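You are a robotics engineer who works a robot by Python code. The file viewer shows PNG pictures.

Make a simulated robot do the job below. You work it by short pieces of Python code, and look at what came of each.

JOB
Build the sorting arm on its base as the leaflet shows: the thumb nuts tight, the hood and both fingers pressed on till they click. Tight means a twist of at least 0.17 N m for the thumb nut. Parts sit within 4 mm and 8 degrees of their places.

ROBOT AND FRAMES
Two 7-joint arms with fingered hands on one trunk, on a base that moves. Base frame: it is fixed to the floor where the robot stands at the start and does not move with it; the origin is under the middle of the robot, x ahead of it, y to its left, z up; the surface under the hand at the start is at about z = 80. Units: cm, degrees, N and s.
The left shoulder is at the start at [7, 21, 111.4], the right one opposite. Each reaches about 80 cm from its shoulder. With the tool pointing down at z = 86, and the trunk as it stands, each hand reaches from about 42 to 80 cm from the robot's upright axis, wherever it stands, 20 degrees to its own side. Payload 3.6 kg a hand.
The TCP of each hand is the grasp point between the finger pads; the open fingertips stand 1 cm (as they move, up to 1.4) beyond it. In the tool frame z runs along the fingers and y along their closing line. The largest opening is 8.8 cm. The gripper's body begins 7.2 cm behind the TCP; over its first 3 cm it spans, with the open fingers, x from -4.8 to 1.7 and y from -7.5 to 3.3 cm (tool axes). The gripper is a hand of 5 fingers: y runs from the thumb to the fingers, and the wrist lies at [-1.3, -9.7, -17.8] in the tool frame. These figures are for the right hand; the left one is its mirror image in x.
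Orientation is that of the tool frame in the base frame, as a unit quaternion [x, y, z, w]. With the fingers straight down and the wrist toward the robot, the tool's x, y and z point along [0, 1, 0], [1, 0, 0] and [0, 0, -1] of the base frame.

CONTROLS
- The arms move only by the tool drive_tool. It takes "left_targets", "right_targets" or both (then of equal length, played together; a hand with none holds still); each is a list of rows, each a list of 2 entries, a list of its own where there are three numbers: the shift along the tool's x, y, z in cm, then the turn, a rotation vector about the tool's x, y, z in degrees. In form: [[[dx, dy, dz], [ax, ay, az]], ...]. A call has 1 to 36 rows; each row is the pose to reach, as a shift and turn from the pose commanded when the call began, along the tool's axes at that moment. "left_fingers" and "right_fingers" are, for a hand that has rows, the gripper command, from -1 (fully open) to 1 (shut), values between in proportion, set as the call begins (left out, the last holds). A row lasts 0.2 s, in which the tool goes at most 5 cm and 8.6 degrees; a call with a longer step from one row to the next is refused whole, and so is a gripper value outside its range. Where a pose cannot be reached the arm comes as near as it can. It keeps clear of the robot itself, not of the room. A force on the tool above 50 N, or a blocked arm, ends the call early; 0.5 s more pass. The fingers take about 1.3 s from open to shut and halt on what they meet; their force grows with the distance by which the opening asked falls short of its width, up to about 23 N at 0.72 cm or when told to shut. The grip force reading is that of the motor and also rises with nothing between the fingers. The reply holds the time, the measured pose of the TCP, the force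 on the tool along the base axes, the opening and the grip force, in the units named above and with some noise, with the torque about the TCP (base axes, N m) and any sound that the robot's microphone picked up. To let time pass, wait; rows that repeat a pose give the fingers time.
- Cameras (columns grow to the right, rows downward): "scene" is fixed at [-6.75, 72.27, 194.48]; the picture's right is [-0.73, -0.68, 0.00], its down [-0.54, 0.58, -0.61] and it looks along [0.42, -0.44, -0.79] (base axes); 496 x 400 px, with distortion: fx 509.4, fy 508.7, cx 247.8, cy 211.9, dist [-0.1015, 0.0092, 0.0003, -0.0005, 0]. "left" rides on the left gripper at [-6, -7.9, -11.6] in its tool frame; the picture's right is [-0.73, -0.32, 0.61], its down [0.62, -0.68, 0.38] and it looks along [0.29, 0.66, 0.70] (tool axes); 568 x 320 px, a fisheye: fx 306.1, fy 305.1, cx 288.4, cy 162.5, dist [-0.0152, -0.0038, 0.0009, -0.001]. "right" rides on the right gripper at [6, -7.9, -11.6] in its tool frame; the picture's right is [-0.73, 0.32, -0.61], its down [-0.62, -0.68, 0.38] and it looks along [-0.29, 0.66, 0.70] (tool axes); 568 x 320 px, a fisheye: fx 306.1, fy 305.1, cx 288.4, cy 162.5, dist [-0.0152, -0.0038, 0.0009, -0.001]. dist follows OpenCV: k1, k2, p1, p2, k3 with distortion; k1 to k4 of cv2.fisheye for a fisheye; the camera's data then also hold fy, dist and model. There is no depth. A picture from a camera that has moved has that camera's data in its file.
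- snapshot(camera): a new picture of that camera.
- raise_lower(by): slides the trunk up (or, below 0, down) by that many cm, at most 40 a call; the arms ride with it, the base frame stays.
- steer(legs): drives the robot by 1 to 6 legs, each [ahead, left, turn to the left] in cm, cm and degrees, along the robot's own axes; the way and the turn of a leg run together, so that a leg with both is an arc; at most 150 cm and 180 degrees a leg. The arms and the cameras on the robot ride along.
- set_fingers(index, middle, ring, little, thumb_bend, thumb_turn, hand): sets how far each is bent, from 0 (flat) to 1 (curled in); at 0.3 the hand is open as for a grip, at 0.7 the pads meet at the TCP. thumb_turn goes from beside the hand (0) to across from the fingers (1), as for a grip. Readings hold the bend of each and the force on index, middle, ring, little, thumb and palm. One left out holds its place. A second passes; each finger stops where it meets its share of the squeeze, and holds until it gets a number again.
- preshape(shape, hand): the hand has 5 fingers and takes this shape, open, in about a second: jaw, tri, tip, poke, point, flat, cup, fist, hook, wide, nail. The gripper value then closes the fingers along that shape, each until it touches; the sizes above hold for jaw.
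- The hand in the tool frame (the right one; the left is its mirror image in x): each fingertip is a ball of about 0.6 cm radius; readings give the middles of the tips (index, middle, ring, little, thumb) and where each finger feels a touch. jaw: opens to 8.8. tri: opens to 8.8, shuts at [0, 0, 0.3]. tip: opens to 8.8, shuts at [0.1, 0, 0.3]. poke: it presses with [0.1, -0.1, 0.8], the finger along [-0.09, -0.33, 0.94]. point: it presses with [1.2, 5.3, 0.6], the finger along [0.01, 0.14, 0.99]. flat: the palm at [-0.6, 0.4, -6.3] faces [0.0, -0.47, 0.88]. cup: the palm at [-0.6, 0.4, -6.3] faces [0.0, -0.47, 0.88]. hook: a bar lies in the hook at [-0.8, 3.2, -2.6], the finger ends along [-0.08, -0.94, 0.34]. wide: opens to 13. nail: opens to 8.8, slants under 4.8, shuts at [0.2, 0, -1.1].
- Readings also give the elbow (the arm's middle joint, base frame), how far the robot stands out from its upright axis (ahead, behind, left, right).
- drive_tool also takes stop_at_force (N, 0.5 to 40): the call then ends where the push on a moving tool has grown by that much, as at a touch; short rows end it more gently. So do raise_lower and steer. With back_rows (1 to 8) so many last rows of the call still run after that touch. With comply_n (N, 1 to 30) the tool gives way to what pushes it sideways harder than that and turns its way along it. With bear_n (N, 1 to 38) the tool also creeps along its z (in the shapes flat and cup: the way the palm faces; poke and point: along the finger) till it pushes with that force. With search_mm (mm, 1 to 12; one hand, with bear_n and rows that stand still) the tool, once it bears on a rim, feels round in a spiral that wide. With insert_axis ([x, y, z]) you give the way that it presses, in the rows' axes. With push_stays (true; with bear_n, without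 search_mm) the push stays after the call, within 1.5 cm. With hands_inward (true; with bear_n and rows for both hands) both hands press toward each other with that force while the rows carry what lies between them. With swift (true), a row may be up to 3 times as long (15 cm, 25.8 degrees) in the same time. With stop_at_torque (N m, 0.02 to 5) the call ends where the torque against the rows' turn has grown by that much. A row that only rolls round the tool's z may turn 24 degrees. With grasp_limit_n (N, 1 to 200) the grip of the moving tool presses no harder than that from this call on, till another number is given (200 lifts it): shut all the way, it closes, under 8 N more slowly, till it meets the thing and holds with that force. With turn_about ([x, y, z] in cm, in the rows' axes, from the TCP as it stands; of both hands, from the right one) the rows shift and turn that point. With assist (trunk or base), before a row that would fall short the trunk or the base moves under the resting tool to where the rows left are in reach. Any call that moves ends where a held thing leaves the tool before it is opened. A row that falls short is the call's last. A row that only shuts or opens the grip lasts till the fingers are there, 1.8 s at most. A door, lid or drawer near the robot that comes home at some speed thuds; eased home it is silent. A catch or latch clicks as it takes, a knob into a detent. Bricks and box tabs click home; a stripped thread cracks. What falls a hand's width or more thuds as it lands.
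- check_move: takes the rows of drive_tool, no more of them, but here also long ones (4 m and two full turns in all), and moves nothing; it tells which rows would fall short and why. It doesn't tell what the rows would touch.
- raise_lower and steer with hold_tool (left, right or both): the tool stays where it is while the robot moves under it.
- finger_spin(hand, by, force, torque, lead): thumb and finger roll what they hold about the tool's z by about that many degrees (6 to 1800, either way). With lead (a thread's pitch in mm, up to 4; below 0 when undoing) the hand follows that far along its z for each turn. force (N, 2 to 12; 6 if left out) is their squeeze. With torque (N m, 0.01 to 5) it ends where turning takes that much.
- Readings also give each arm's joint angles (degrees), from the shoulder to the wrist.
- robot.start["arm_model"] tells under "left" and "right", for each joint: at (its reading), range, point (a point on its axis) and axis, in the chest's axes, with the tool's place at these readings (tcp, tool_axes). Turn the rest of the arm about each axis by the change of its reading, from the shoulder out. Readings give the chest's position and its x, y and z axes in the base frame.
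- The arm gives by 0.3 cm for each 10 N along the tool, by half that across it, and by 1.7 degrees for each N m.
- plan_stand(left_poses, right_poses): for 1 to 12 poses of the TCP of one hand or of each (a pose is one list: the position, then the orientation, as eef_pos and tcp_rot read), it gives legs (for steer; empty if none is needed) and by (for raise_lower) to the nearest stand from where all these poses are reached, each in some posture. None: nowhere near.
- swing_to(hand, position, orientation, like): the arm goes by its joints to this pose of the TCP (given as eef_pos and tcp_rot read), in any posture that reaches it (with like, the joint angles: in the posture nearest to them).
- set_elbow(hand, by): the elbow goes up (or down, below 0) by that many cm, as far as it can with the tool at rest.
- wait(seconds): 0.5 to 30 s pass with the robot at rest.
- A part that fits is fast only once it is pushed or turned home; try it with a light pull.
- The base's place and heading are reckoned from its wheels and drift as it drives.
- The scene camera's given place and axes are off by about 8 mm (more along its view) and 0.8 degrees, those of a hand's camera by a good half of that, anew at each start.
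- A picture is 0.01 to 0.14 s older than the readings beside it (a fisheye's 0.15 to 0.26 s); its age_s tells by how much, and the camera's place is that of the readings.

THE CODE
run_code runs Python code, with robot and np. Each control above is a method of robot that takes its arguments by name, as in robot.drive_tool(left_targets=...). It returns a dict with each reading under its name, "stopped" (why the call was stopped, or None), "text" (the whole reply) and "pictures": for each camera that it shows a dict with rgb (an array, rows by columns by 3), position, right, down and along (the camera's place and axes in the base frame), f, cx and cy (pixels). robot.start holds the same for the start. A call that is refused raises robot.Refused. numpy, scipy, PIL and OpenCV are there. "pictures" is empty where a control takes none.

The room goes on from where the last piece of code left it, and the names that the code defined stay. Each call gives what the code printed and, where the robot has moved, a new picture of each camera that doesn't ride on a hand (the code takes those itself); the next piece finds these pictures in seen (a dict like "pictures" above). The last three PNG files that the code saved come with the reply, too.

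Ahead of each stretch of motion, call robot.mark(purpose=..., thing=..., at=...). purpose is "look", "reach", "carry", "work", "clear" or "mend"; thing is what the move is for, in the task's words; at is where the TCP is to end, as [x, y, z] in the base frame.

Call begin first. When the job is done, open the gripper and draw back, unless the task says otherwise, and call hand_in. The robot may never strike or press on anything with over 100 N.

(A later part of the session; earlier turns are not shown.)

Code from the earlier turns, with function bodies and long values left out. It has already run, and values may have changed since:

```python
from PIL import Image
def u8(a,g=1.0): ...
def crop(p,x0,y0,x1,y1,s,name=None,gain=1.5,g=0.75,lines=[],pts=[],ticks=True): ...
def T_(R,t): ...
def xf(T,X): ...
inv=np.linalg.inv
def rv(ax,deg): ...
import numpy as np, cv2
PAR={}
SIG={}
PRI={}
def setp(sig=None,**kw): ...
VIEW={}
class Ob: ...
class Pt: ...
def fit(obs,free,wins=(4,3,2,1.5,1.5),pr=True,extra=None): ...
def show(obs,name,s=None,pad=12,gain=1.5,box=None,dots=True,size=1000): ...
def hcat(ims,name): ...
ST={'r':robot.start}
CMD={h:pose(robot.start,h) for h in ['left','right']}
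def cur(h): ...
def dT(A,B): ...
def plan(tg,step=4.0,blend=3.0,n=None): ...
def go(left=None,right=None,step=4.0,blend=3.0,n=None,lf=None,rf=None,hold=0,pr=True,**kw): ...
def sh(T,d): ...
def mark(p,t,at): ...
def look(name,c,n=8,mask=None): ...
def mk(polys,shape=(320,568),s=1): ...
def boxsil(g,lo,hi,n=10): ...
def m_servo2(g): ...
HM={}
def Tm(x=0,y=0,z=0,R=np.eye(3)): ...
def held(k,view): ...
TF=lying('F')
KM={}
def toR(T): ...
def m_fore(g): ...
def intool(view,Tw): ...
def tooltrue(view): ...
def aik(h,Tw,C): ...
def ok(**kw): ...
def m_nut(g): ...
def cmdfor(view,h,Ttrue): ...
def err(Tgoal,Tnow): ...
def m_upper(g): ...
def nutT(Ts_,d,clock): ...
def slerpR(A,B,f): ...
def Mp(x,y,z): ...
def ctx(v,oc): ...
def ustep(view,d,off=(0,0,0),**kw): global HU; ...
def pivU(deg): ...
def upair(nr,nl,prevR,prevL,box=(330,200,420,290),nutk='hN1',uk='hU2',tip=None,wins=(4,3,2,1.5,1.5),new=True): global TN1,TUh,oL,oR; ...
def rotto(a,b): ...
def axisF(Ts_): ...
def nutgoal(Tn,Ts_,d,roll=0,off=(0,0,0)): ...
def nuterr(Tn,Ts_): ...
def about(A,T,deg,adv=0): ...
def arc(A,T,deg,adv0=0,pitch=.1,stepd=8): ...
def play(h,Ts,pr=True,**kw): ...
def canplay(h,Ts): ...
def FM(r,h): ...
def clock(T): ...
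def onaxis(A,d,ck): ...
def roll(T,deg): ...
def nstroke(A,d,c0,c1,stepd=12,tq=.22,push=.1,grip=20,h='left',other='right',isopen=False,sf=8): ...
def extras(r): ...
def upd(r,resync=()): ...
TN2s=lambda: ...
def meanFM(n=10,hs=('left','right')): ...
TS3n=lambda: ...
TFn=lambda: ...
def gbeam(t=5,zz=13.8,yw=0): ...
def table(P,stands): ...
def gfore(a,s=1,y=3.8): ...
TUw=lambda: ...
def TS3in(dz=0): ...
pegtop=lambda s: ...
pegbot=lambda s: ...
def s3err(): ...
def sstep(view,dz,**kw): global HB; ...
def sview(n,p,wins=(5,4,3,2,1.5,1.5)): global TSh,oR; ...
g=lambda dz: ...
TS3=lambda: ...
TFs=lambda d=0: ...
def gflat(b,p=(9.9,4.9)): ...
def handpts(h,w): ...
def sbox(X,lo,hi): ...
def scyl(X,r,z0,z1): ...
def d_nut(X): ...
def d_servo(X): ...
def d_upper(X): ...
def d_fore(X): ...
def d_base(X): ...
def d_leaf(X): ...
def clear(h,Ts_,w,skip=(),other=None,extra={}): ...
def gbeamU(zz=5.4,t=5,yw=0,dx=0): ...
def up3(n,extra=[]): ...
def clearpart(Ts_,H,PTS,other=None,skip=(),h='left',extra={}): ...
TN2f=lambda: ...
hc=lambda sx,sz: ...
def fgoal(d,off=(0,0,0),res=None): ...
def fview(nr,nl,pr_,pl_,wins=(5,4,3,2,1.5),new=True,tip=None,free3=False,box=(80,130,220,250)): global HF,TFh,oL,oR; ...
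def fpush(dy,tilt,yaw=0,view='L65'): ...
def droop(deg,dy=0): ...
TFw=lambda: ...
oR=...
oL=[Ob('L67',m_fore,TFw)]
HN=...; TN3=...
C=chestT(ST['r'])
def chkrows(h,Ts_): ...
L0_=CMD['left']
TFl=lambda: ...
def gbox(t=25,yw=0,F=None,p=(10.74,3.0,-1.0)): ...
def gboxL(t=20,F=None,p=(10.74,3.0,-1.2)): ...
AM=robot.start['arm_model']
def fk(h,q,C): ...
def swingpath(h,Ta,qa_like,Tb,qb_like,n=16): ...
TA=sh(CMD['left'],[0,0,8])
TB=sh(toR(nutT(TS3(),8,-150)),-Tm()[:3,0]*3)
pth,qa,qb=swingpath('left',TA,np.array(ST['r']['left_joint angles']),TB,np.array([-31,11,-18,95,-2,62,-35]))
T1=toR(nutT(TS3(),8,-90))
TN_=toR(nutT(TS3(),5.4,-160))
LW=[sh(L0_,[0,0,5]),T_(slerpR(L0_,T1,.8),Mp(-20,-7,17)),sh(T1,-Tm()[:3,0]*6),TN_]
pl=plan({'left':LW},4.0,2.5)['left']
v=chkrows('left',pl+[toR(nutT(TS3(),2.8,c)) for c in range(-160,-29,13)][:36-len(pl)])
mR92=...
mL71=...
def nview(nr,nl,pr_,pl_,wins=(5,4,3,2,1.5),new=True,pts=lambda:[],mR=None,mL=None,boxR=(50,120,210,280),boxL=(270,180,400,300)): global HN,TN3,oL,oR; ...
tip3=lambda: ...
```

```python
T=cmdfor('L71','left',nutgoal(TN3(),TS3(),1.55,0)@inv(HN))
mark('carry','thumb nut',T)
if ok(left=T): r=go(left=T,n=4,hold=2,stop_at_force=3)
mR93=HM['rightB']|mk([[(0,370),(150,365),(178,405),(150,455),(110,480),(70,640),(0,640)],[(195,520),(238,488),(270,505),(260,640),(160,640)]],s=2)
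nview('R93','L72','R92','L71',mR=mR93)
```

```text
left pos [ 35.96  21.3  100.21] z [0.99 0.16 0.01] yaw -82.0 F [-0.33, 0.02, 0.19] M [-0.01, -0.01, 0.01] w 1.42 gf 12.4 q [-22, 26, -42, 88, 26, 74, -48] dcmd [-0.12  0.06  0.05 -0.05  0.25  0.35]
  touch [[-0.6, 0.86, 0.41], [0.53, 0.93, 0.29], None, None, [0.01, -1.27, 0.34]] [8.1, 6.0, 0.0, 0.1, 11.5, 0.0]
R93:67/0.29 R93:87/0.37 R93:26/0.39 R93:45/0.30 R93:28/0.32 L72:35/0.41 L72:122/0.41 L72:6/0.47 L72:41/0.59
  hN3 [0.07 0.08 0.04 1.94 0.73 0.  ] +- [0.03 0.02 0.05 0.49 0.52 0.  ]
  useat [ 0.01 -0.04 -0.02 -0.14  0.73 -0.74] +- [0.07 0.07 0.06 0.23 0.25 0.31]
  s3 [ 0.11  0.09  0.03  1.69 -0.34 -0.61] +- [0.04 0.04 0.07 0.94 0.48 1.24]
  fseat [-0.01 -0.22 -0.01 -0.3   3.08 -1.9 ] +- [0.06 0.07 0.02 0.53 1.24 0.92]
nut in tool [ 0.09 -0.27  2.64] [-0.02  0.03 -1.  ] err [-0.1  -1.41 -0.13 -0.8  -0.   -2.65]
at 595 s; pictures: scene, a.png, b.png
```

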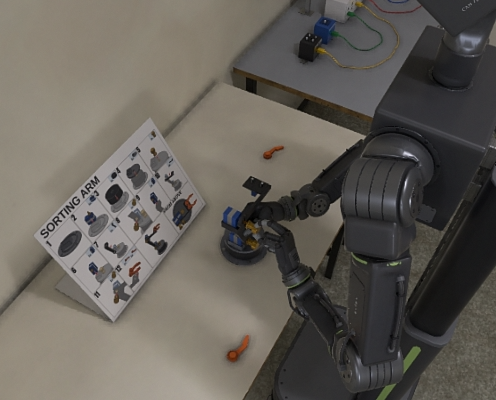

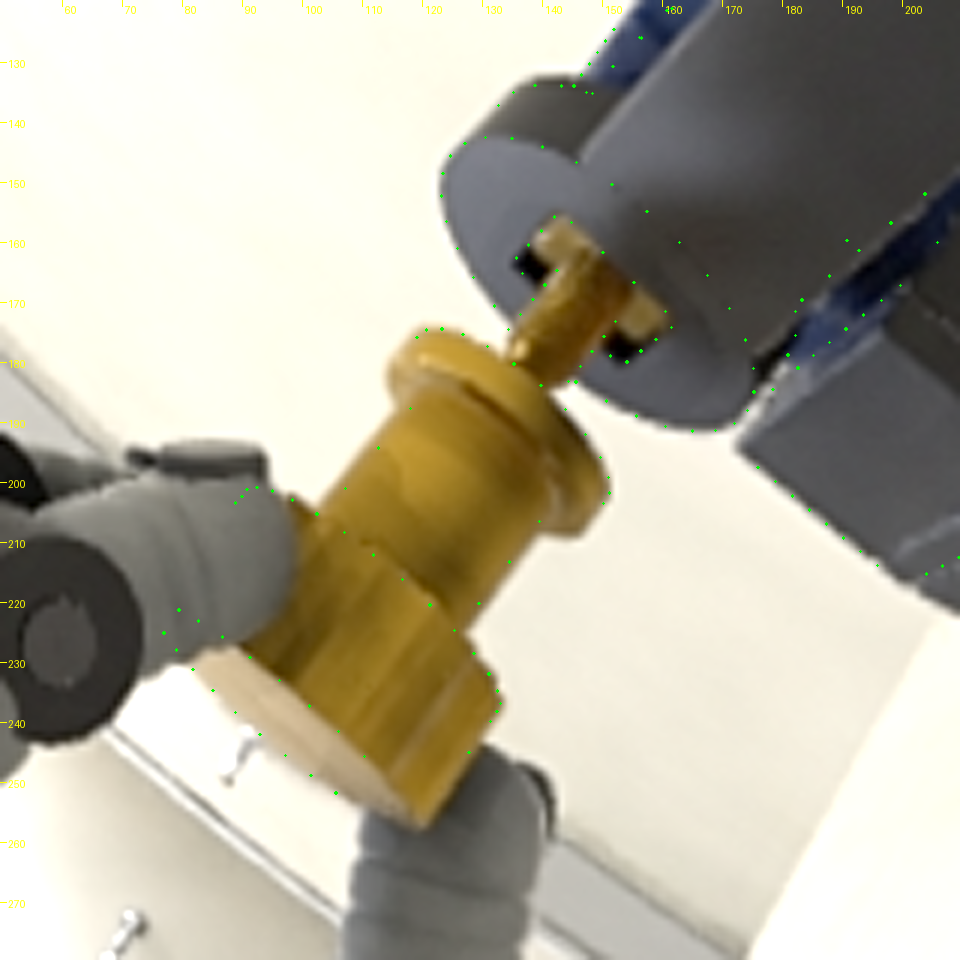

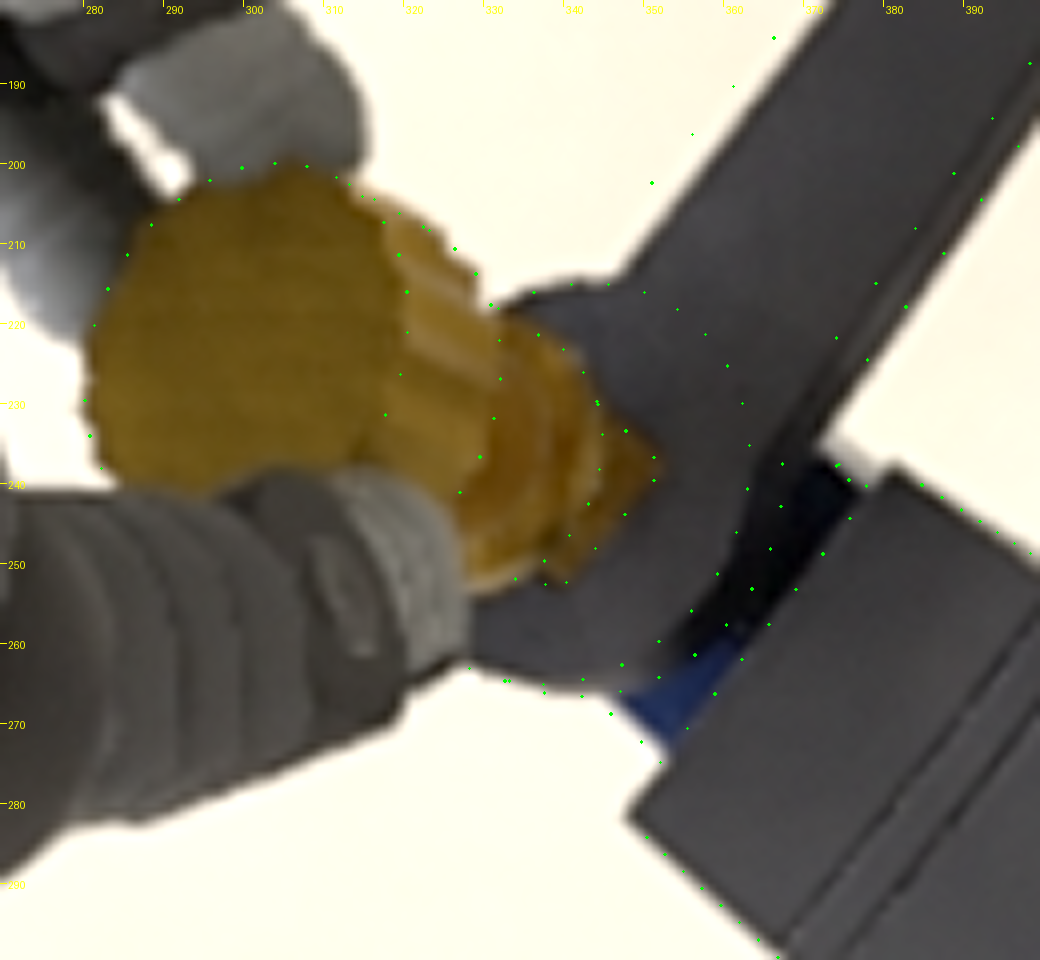

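```python
def ngo(view,d,frac=1.0,off=(0,0,0)):
    G=nutgoal(TN3(),TS3(),d,0,off);G[:3,:3]=slerpR(TN3(),G,frac);return cmdfor(view,'left',G@inv(HN))
Ts_=[ngo('L72',d,.6) for d in (1.42,1.42,1.35,1.2,1.05,.9,.75,.6,.45,.3,.15,.15,.15)]
v=canplay('left',Ts_);print(v);mark('work','thumb nut',Ts_[-1])
if v is True:
    r=play('left',Ts_,stop_at_force=2.5);print(FM(r,'left'),FM(r,'right'))
    mR94=HM['rightB']|mk([[(0,340),(170,340),(215,385),(205,420),(170,440),(110,480),(70,640),(0,640)],[(225,490),(265,455),(295,480),(280,640),(190,640)]],s=2)
    nview('R94','L73','R93','L72',mR=mR94)
```

```text
True
STOPPED: stopped in row 13 (left hand): the force on the tool changed by as much as was asked; the commanded pose now lies on the row's line, as far along as the tool got
left pos [ 37.15  21.33 100.31] z [0.98 0.18 0.02] yaw -82.1 F [-1.31, -0.87, 1.28] M [0.03, 0.01, -0.01] w 1.41 gf 11.9 q [-20, 24, -41, 86, 26, 74, -49] dcmd [-0.19  0.08 -0.05 -0.18 -0.06  0.1 ]
  touch [[-0.63, 1.0, 0.32], [0.46, 0.93, 0.39], None, None, [-0.11, -1.36, 0.24]] [8.5, 6.7, 0.0, 0.0, 11.3, 0.0]
(array([ 0.5, -1.5,  1.3]), array([-0.  ,  0.03, -0.01])) (array([1.4, 1.5, 0.8]), array([ 0.04,  0.  , -0.03]))
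R94:67/0.27 R94:78/0.45 R94:15/0.23 R94:46/0.31 R94:27/0.42 L73:32/0.18 L73:102/0.39 L73:4/1.41 L73:40/0.48
  hN3 [0.06 0.01 0.04 1.36 0.33 0.  ] +- [0.03 0.02 0.05 0.49 0.55 0.  ]
  useat [ 0.02 -0.02 -0.01 -0.13  0.96 -0.73] +- [0.07 0.07 0.06 0.22 0.26 0.29]
  s3 [ 0.09  0.05  0.02  0.87 -0.6  -1.04] +- [0.04 0.07 0.07 1.23 0.68 1.4 ]
  fseat [ 0.   -0.19  0.   -0.89  2.65 -0.66] +- [0.06 0.07 0.03 0.73 1.4  1.21]
nut in tool [ 0.03 -0.23  2.63] [-0.01  0.02 -1.  ] err [ 0.06 -0.39  0.    0.   -0.   -0.73]
at 598 s; pictures: scene, a.png, b.png
```

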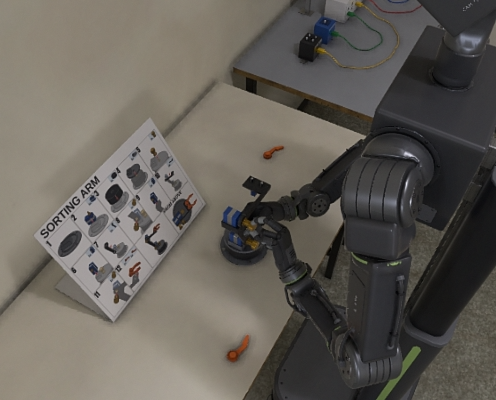

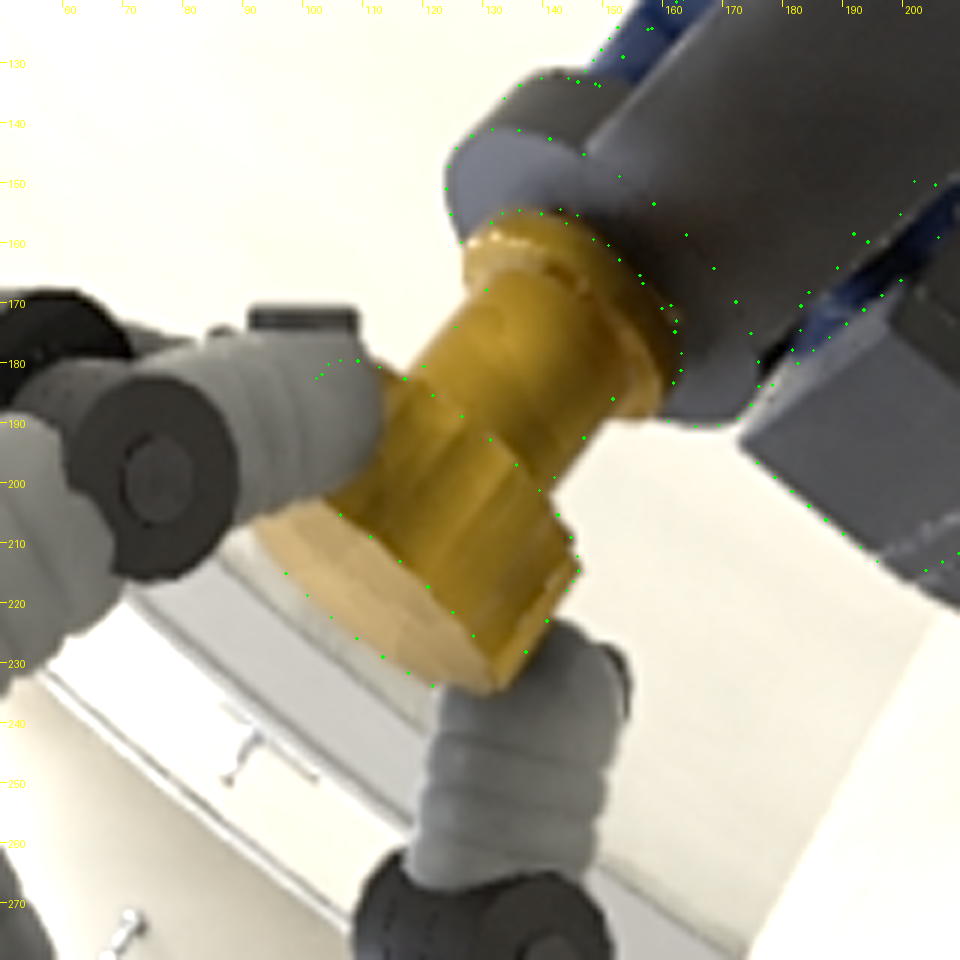

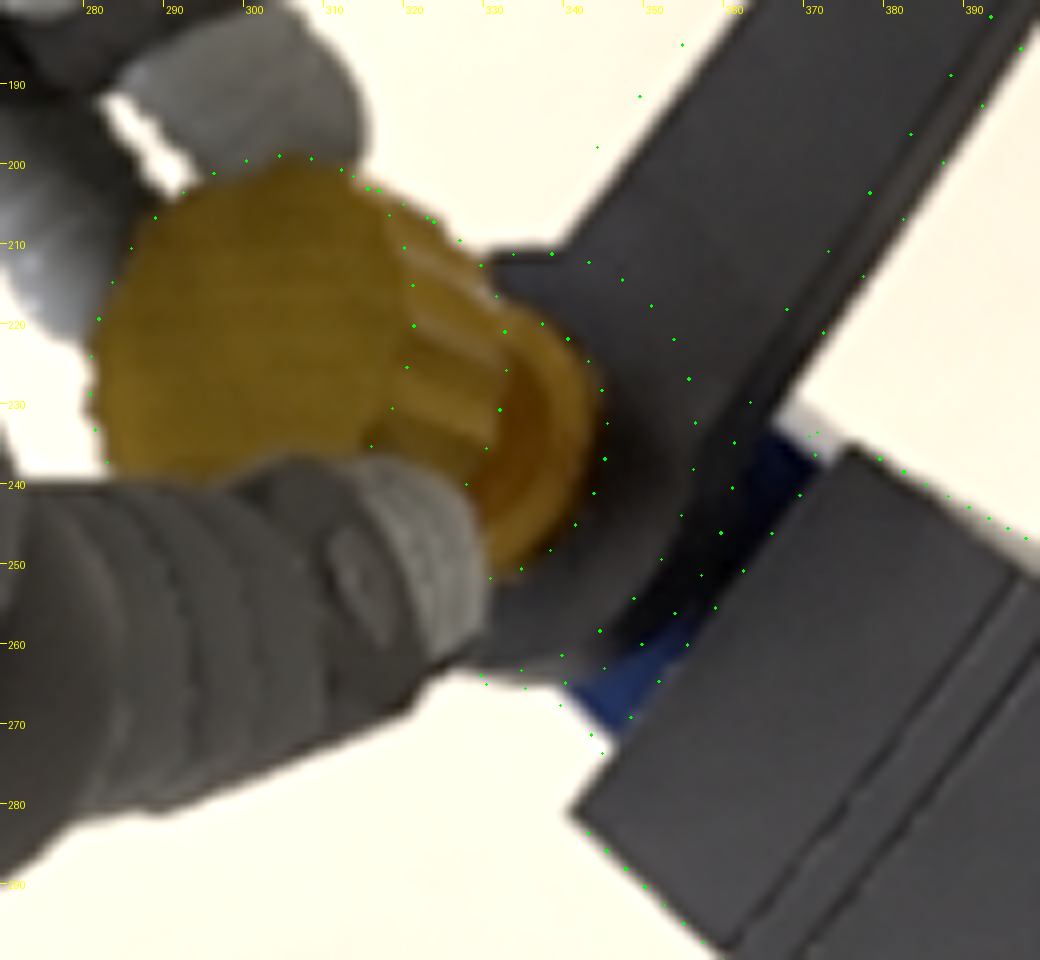

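```python
A3=CMD['left']@inv(tooltrue('L73'))@axisF(TS3());print(clock(CMD['left']),xf(inv(CMD['left']),A3[:3,3]))
Ts_=arc(A3,CMD['left'],130,.12);v=canplay('left',Ts_);print(v)
if v is True:
    r=play('left',Ts_,stop_at_torque=.2,stop_at_force=5);print(FM(r,'left'),FM(r,'right'),clock(cur('left')),r['left_elbow'])
    print(xf(inv(A3),cur('left')[:3,3]),xf(inv(A3),CMD['left'][:3,3]))
    look('L74','left',mask=HM['leftN']);look('R95','right',mask=HM['rightB'])
    hcat([crop(VIEW['L74'],250,150,420,320,5,gain=2),crop(VIEW['R95'],70,100,270,270,5,gain=1.7)],'a.png')
```

```text
-158.98283961171919 [ 0.09 -0.26  3.02]
True
left pos [ 37.21  21.42 100.06] z [ 0.97  0.23 -0.04] yaw -80.3 F [-3.0, -1.6, 1.1] M [0.0, -0.05, 0.01] w 1.42 gf 11.8 q [-38, 20, -27, 131, -22, -34, -121] dcmd [-0.02 -0.11 -0.08  0.09 -0.42  0.21]
  touch [[-0.56, 0.89, 0.27], [0.53, 0.96, 0.39], None, None, [-0.03, -1.28, 0.29]] [8.0, 5.9, 0.0, 0.1, 13.5, 0.0]
(array([ 0.9, -3.3,  1.1]), array([ 0.05, -0.01,  0.01])) (array([-1.5,  2.9, -0.8]), array([-0.01, -0.01, -0.01])) -28.721206233220627 [-7.55, 30.84, 113.63]
[-0.08 -0.01  2.95] [-0.17 -0.08  2.87]
at 602 s; pictures: scene, a.png
```

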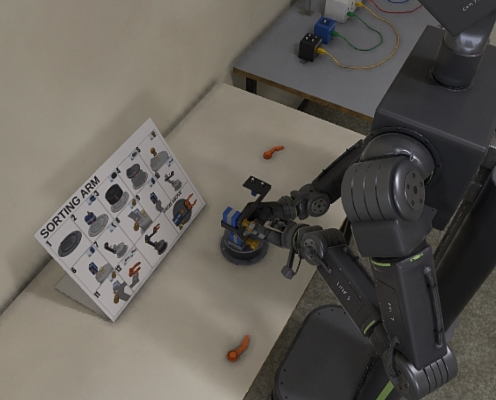

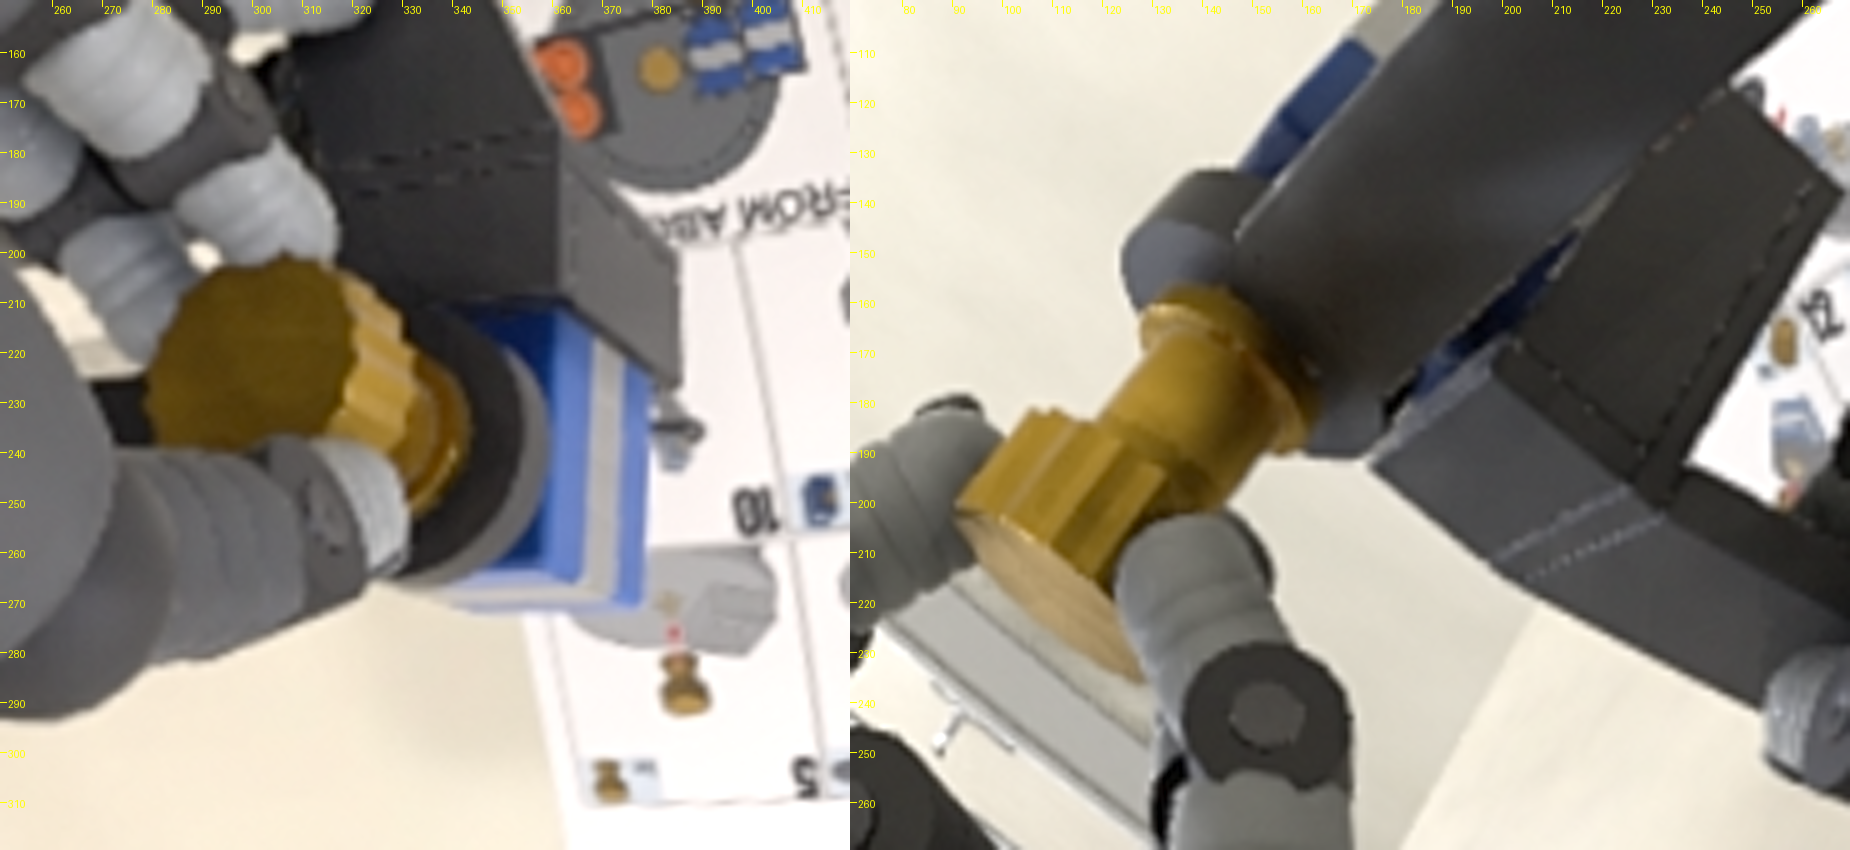

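```python
B0=CMD['left'].copy()
Ts_=[about(A3,B0,0,-.6*s) for s in (.2,.4,.6,.8,1,1,1)];v=canplay('left',Ts_);print(v)
if v is True:
    r=play('left',Ts_,stop_at_force=5.2);print(FM(r,'left'),FM(r,'right'));print(xf(inv(A3),cur('left')[:3,3]),xf(inv(A3),CMD['left'][:3,3]))
    look('L75','left',mask=HM['leftN']);look('R96','right',mask=HM['rightB'])
    hcat([crop(VIEW['L75'],250,150,420,320,5,gain=2),crop(VIEW['R96'],70,100,270,270,5,gain=1.7)],'a.png')
```

```text
True
left pos [36.71 21.22 99.97] z [ 0.97  0.23 -0.03] yaw -80.2 F [1.37, -0.04, 0.33] M [0.01, -0.05, 0.01] w 1.41 gf 12.3 q [-39, 20, -27, 131, -22, -34, -121] dcmd [ 0.01  0.01 -0.01  0.13 -0.47 -0.08]
  touch [[-0.58, 0.91, 0.33], [0.46, 0.86, 0.44], None, None, [-0.04, -1.35, 0.31]] [8.4, 6.2, 0.0, 0.1, 12.5, 0.0]
(array([0.4, 1.3, 0.3]), array([ 0.05, -0.  ,  0.01])) (array([-0.3, -1.7, -0.6]), array([ 0.01, -0.01,  0.03]))
[-0.17 -0.1   3.48] [-0.17 -0.08  3.47]
at 604 s; pictures: scene, a.png
```

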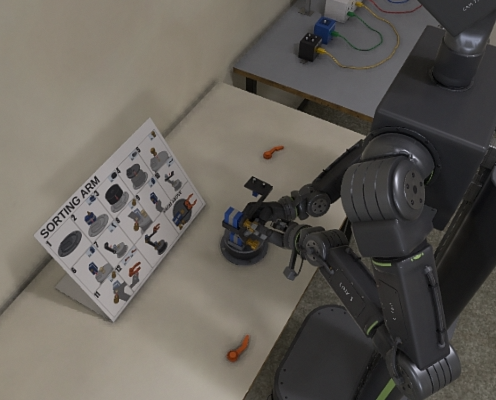

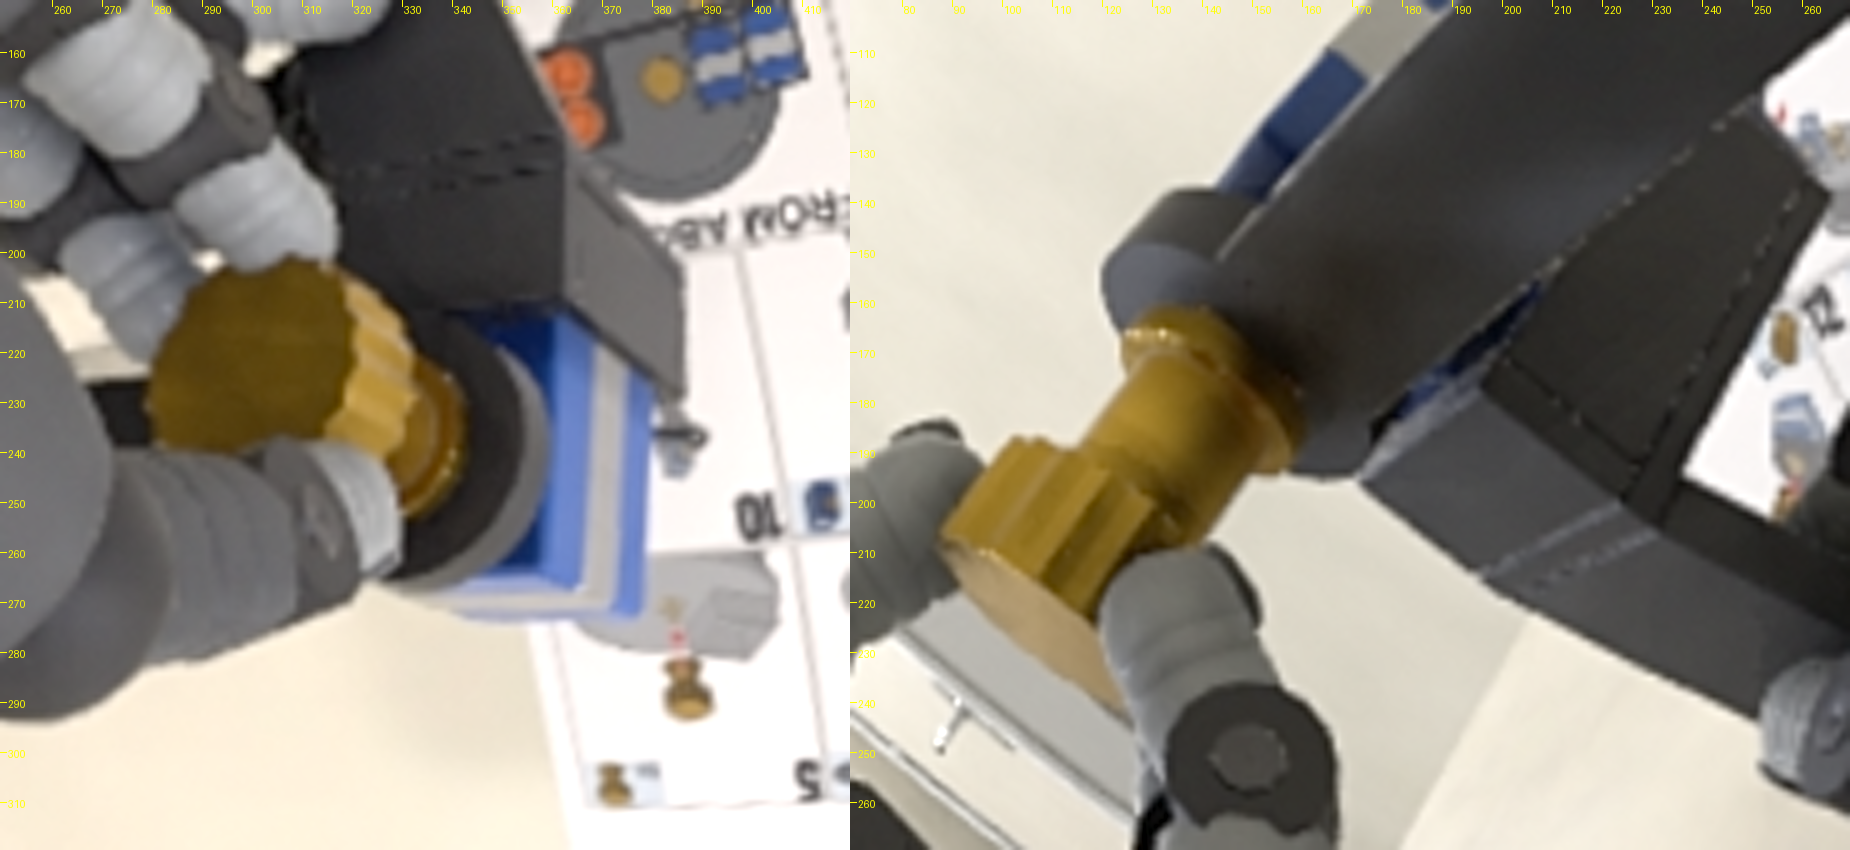

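```python
mark('work','thumb nut',CMD['left'])
S=onaxis(A3,3.3,-30);print(canplay('left',[S]+[roll(S,-a) for a in range(20,131,22)]+[roll(S,-a) for a in range(130,-1,-13)]))
for i in range(3):
    r=nstroke(A3,3.27-.036*i,-160,-30,stepd=13,tq=.15,push=.05,grip=14,sf=5)
    if r['stopped'] or extras(r): print(extras(r));break
look('L76','left',mask=HM['leftN']);look('R97','right',mask=HM['rightB'])
hcat([crop(VIEW['L76'],250,150,420,320,5,gain=2),crop(VIEW['R97'],70,100,270,270,5,gain=1.7)],'a.png')
```

```text
True
grip w 1.77 F [-0.1  0.2 -0.2] | end clock -28 [ 0.4 -0.4  1.6] [0.02 0.01 0.02] w 1.7 | other [-1.4  0.5  0.8] [ 0.01 -0.   -0.01]  {} [-40, 19, -25, 130, -22, -30, -123]
grip w 1.68 F [ 0.  -0.2  0.1] | end clock -28 [1.  1.2 0.4] [ 0.01 -0.04 -0.02] w 1.62 | other [-0.2 -0.8 -0.1] [0.   0.   0.01]  {} [-40, 19, -25, 130, -22, -30, -124]
grip w 1.72 F [ 0.1 -0.1  0.3] | end clock -28 [-0.2  1.1 -0.3] [ 0.01 -0.01 -0.08] w 1.45 | other [-0.9 -1.6 -0.3] [-0.02 -0.01  0.01]  {} [-40, 18, -24, 130, -20, -30, -126]
at 629 s; pictures: scene, a.png
```

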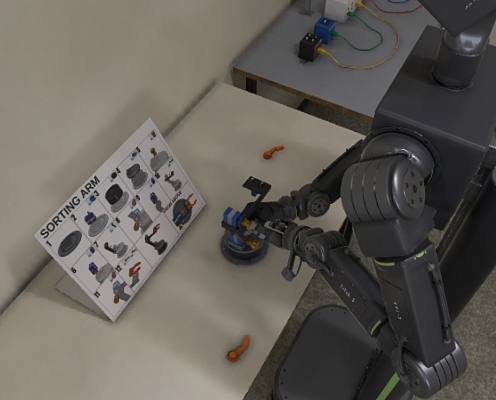

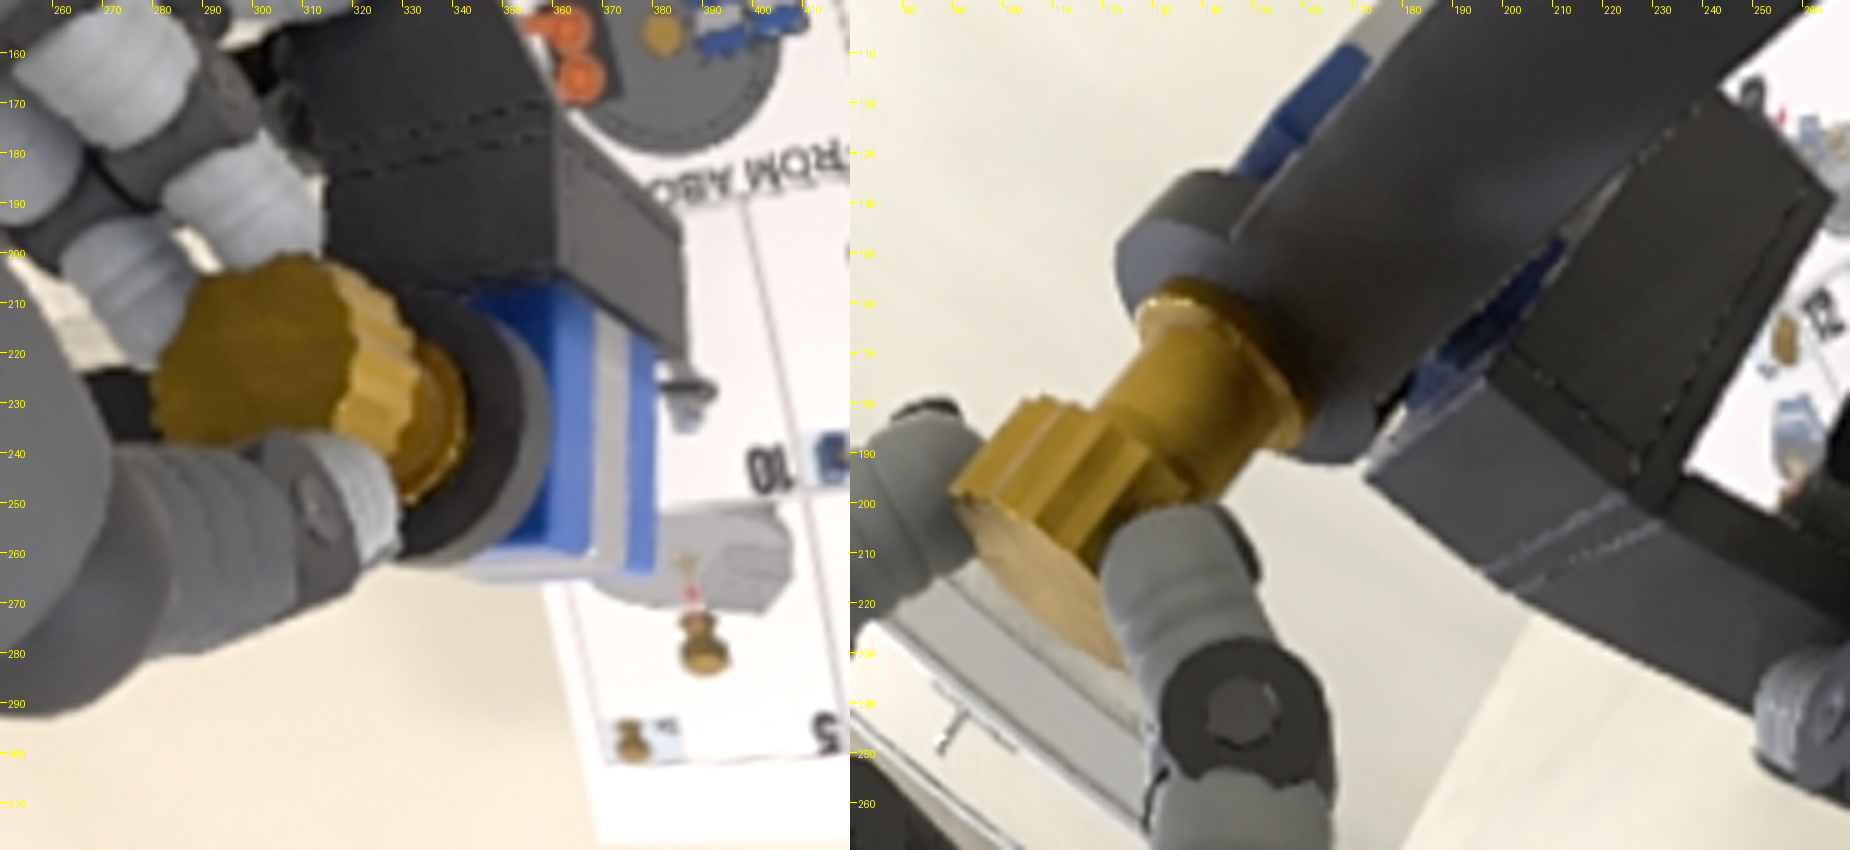

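```python
for i in range(4):
    r=nstroke(A3,3.12-.036*i,-160,-30,stepd=13,tq=.15,push=.1,grip=14,sf=5)
    if r['stopped'] or extras(r): print(extras(r));break
look('L77','left',mask=HM['leftN']);look('R98','right',mask=HM['rightB'])
hcat([crop(VIEW['L77'],250,150,420,320,5,gain=2),crop(VIEW['R98'],70,100,270,270,5,gain=1.7)],'a.png')
```

```text
grip w 1.5 F [ 0.2 -0.1  0.3] | end clock -28 [ 0.8 -0.8  0.3] [0.04 0.   0.  ] w 1.48 | other [-1.4  1.1  0.2] [ 0.    0.01 -0.01]  {} [-41, 18, -24, 130, -18, -30, -128]
grip w 1.76 F [ 0.  -0.1  0.4] | end clock -28 [ 1.3 -0.7  0.3] [ 0.   -0.03 -0.02] w 1.64 | other [-1.6  1.4 -0.8] [ 0.03 -0.03 -0.03]  {} [-41, 16, -23, 130, -17, -30, -131]
grip w 1.74 F [ 0.1 -0.1  0.3] | end clock -28 [ 1.4 -0.7 -0.4] [-0.05 -0.01 -0.02] w 1.51 | other [-1.8 -0.1  0.9] [-0.    0.04  0.01]  {} [-41, 16, -23, 130, -18, -30, -130]
grip w 1.95 F [0.2 0.1 0.3] | end clock -28 [ 1.  -2.  -0.2] [ 0.01 -0.07 -0.01] w 1.71 | other [-1.6  2.1 -0.7] [ 0.02 -0.01 -0.04]  {} [-41, 17, -24, 130, -18, -30, -128]
at 663 s; pictures: scene, a.png
```

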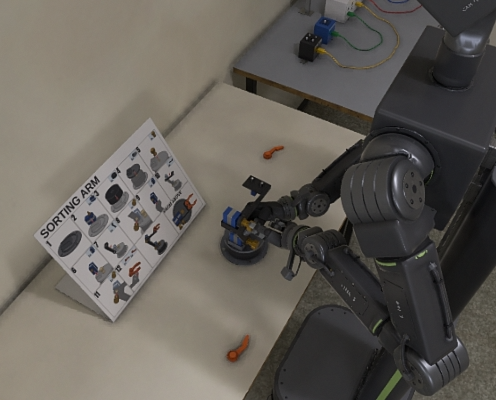

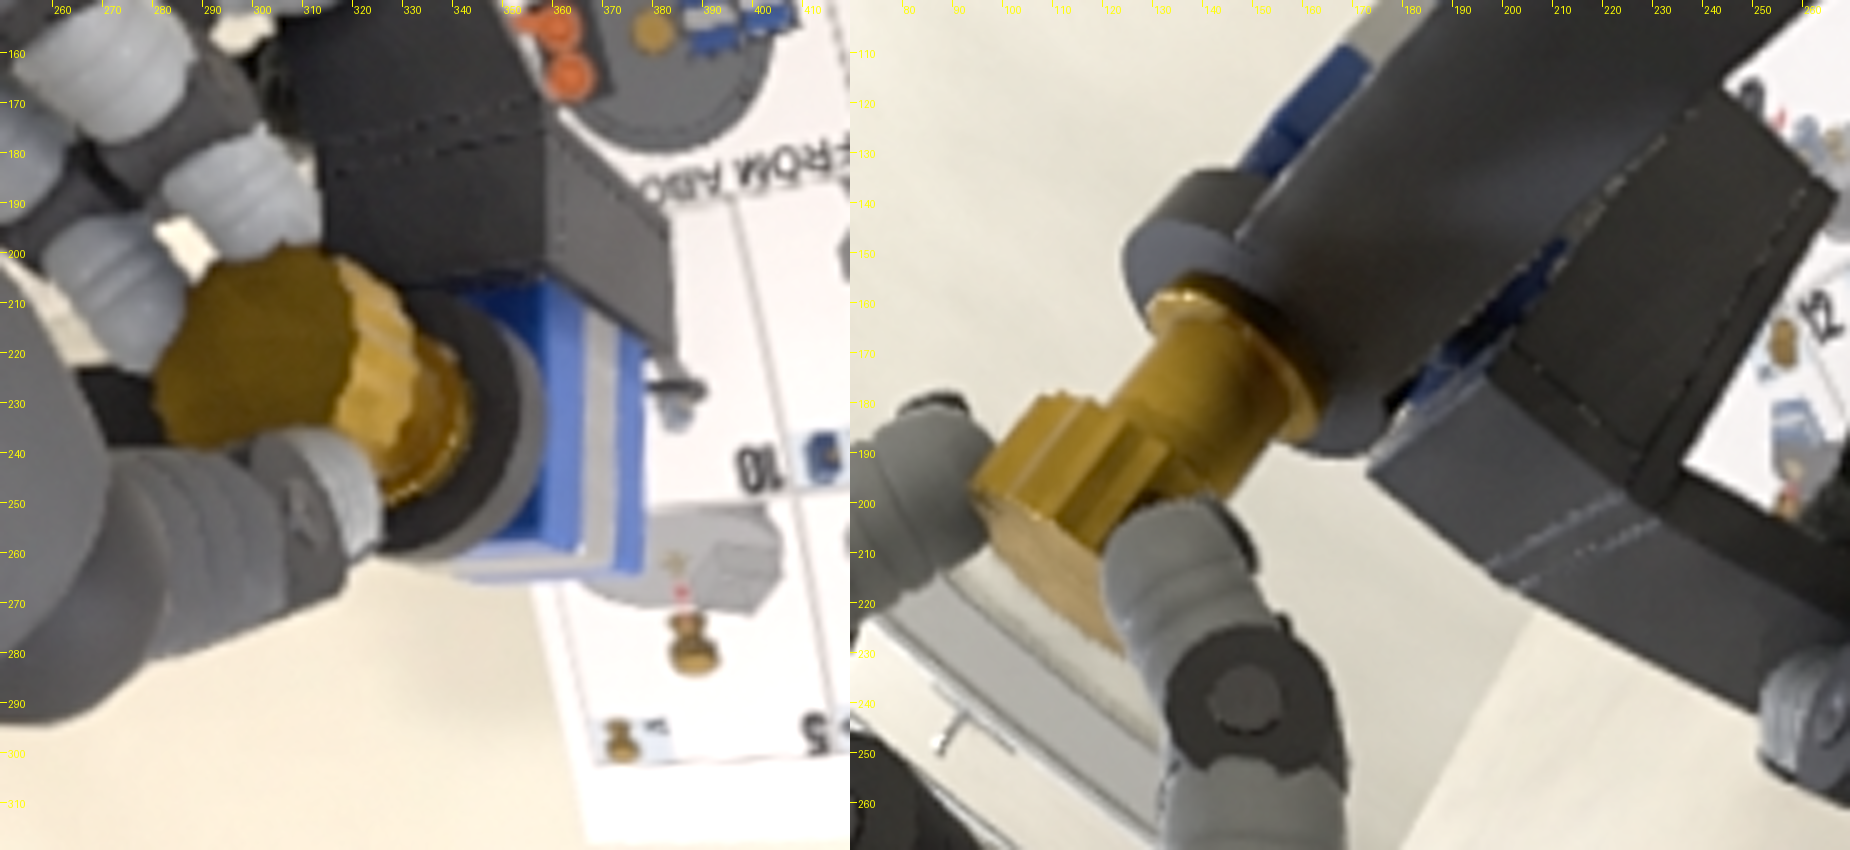

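```python
def m_fore(g):
    R,t,a,b0,b1=PAR['fh'];x0,x1,D,z0,z1=PAR['fp'];mx,mw,my,mh,ml=PAR['fm'];px_,py,ps,ph,pr=PAR['fg'];zt0=PAR['fz'][0]
    g.cyl([0,0,0],R,0,t,ax='y',n=30,ns=0);g.rect([-a,-a],[a,a],t,'y',4);g.rect([-a,-a],[a,a],0,'y',4)
    g.solid([x0,0,z0],[x1,D,z1]);boxsil(g,[mx-mw,my-mh,z0-ml],[mx+mw,my+mh,z0],6)
    for z in (z0,z1):
        g.seg([x0,t,z],[x0,D,z],8);g.seg([x1,t,z],[x1,D,z],8);g.seg([x0,D,z],[x1,D,z],6)
    g.seg([x0,0,z1],[x1,0,z1],6)
    for s in (-1,1): g.cyl([px_,py+s*ps,0],pr,z1,z1+ph-.2,caps=(0,0),ns=3)
    for y in (0,t):
        g.seg([1.3,y,zt0],[x0-.3,y,z1],12);g.seg([1.3,y,-b0],[x1,y,-b1],16);g.seg([x1,y,-b1],[x1,y,z0 if y else z1],3)
    for f in np.linspace(.1,.96,16): g.solid([x1*f-.42,0,-(b0+(b1-b0)*f)*.93],[x1*f+.42,t,z1-.03])
setp([.02,.03,.02,.1,.15],fh=np.array([1.48,.59,.59,.88,.3]));setp([.1],fz=np.array([.88]))
VIEW['R98']['mask']=HM['rightB']|mk([[(0,340),(170,340),(200,375),(190,400),(110,480),(70,640),(0,640)],[(232,420),(270,395),(305,420),(320,640),(190,640)]],s=2)
keep={k:PAR[k].copy() for k in ('useat','s3','fseat','hN3')}
setp([.05,.05,.05,.05,.05],fm=PAR['fm'].copy())
ob=[]
for nr,nl in (('R93','L72'),):
    TN3=held('hN3',nl);parts=[(m_upper,TUw),(m_fore,TFw),(m_servo2,TS3),(m_nut,TN3),(m_nut,TN2f)]
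    ob+=[Ob(v,m,T,occ=[p for p in parts if p[1] is not T]) for v in (nr,nl) for m,T in parts[:3]]
ob2=[Ob('L52',m_fore,TF),Ob('L53',m_fore,TF)]
fit(ob+ob2,['fh','fz','fm','fseat','s3','useat','v_R93','v_L72'],wins=(4,3,2,1.5))
show(ob[3:],'a.png',box=(300,50,520,320),s=4,gain=2);show(ob[:3],'b.png',box=(100,0,440,260),s=3,gain=2.2)
print('forearm vs nominal',err(Tm(-6.12,-2.8,20.1),TFw()))
```

```text
R93:67/0.18 R93:92/0.29 R93:26/0.39 L72:35/0.28 L72:126/0.32 L72:6/0.50 L52:64/0.14 L53:59/0.23
  fh [1.49 0.6  0.59 1.06 0.2 ] +- [0.01 0.01 0.01 0.02 0.02]
  fz [0.77] +- [0.02]
  fm [10.69  1.08  2.97  0.64  2.13] +- [0.02 0.01 0.03 0.03 0.02]
  fseat [-0.   -0.22 -0.01  0.15  3.06 -2.04] +- [0.06 0.07 0.02 0.58 1.23 0.93]
  s3 [ 0.09  0.1   0.03  2.01 -0.23 -0.77] +- [0.04 0.05 0.07 0.95 0.48 1.24]
  useat [ 0.03 -0.06 -0.01 -0.04  0.74 -1.05] +- [0.07 0.07 0.06 0.23 0.27 0.34]
forearm vs nominal [ 0.18 -0.44  0.06  0.35  4.57 -2.08]
at 663 s; pictures: a.png, b.png
```

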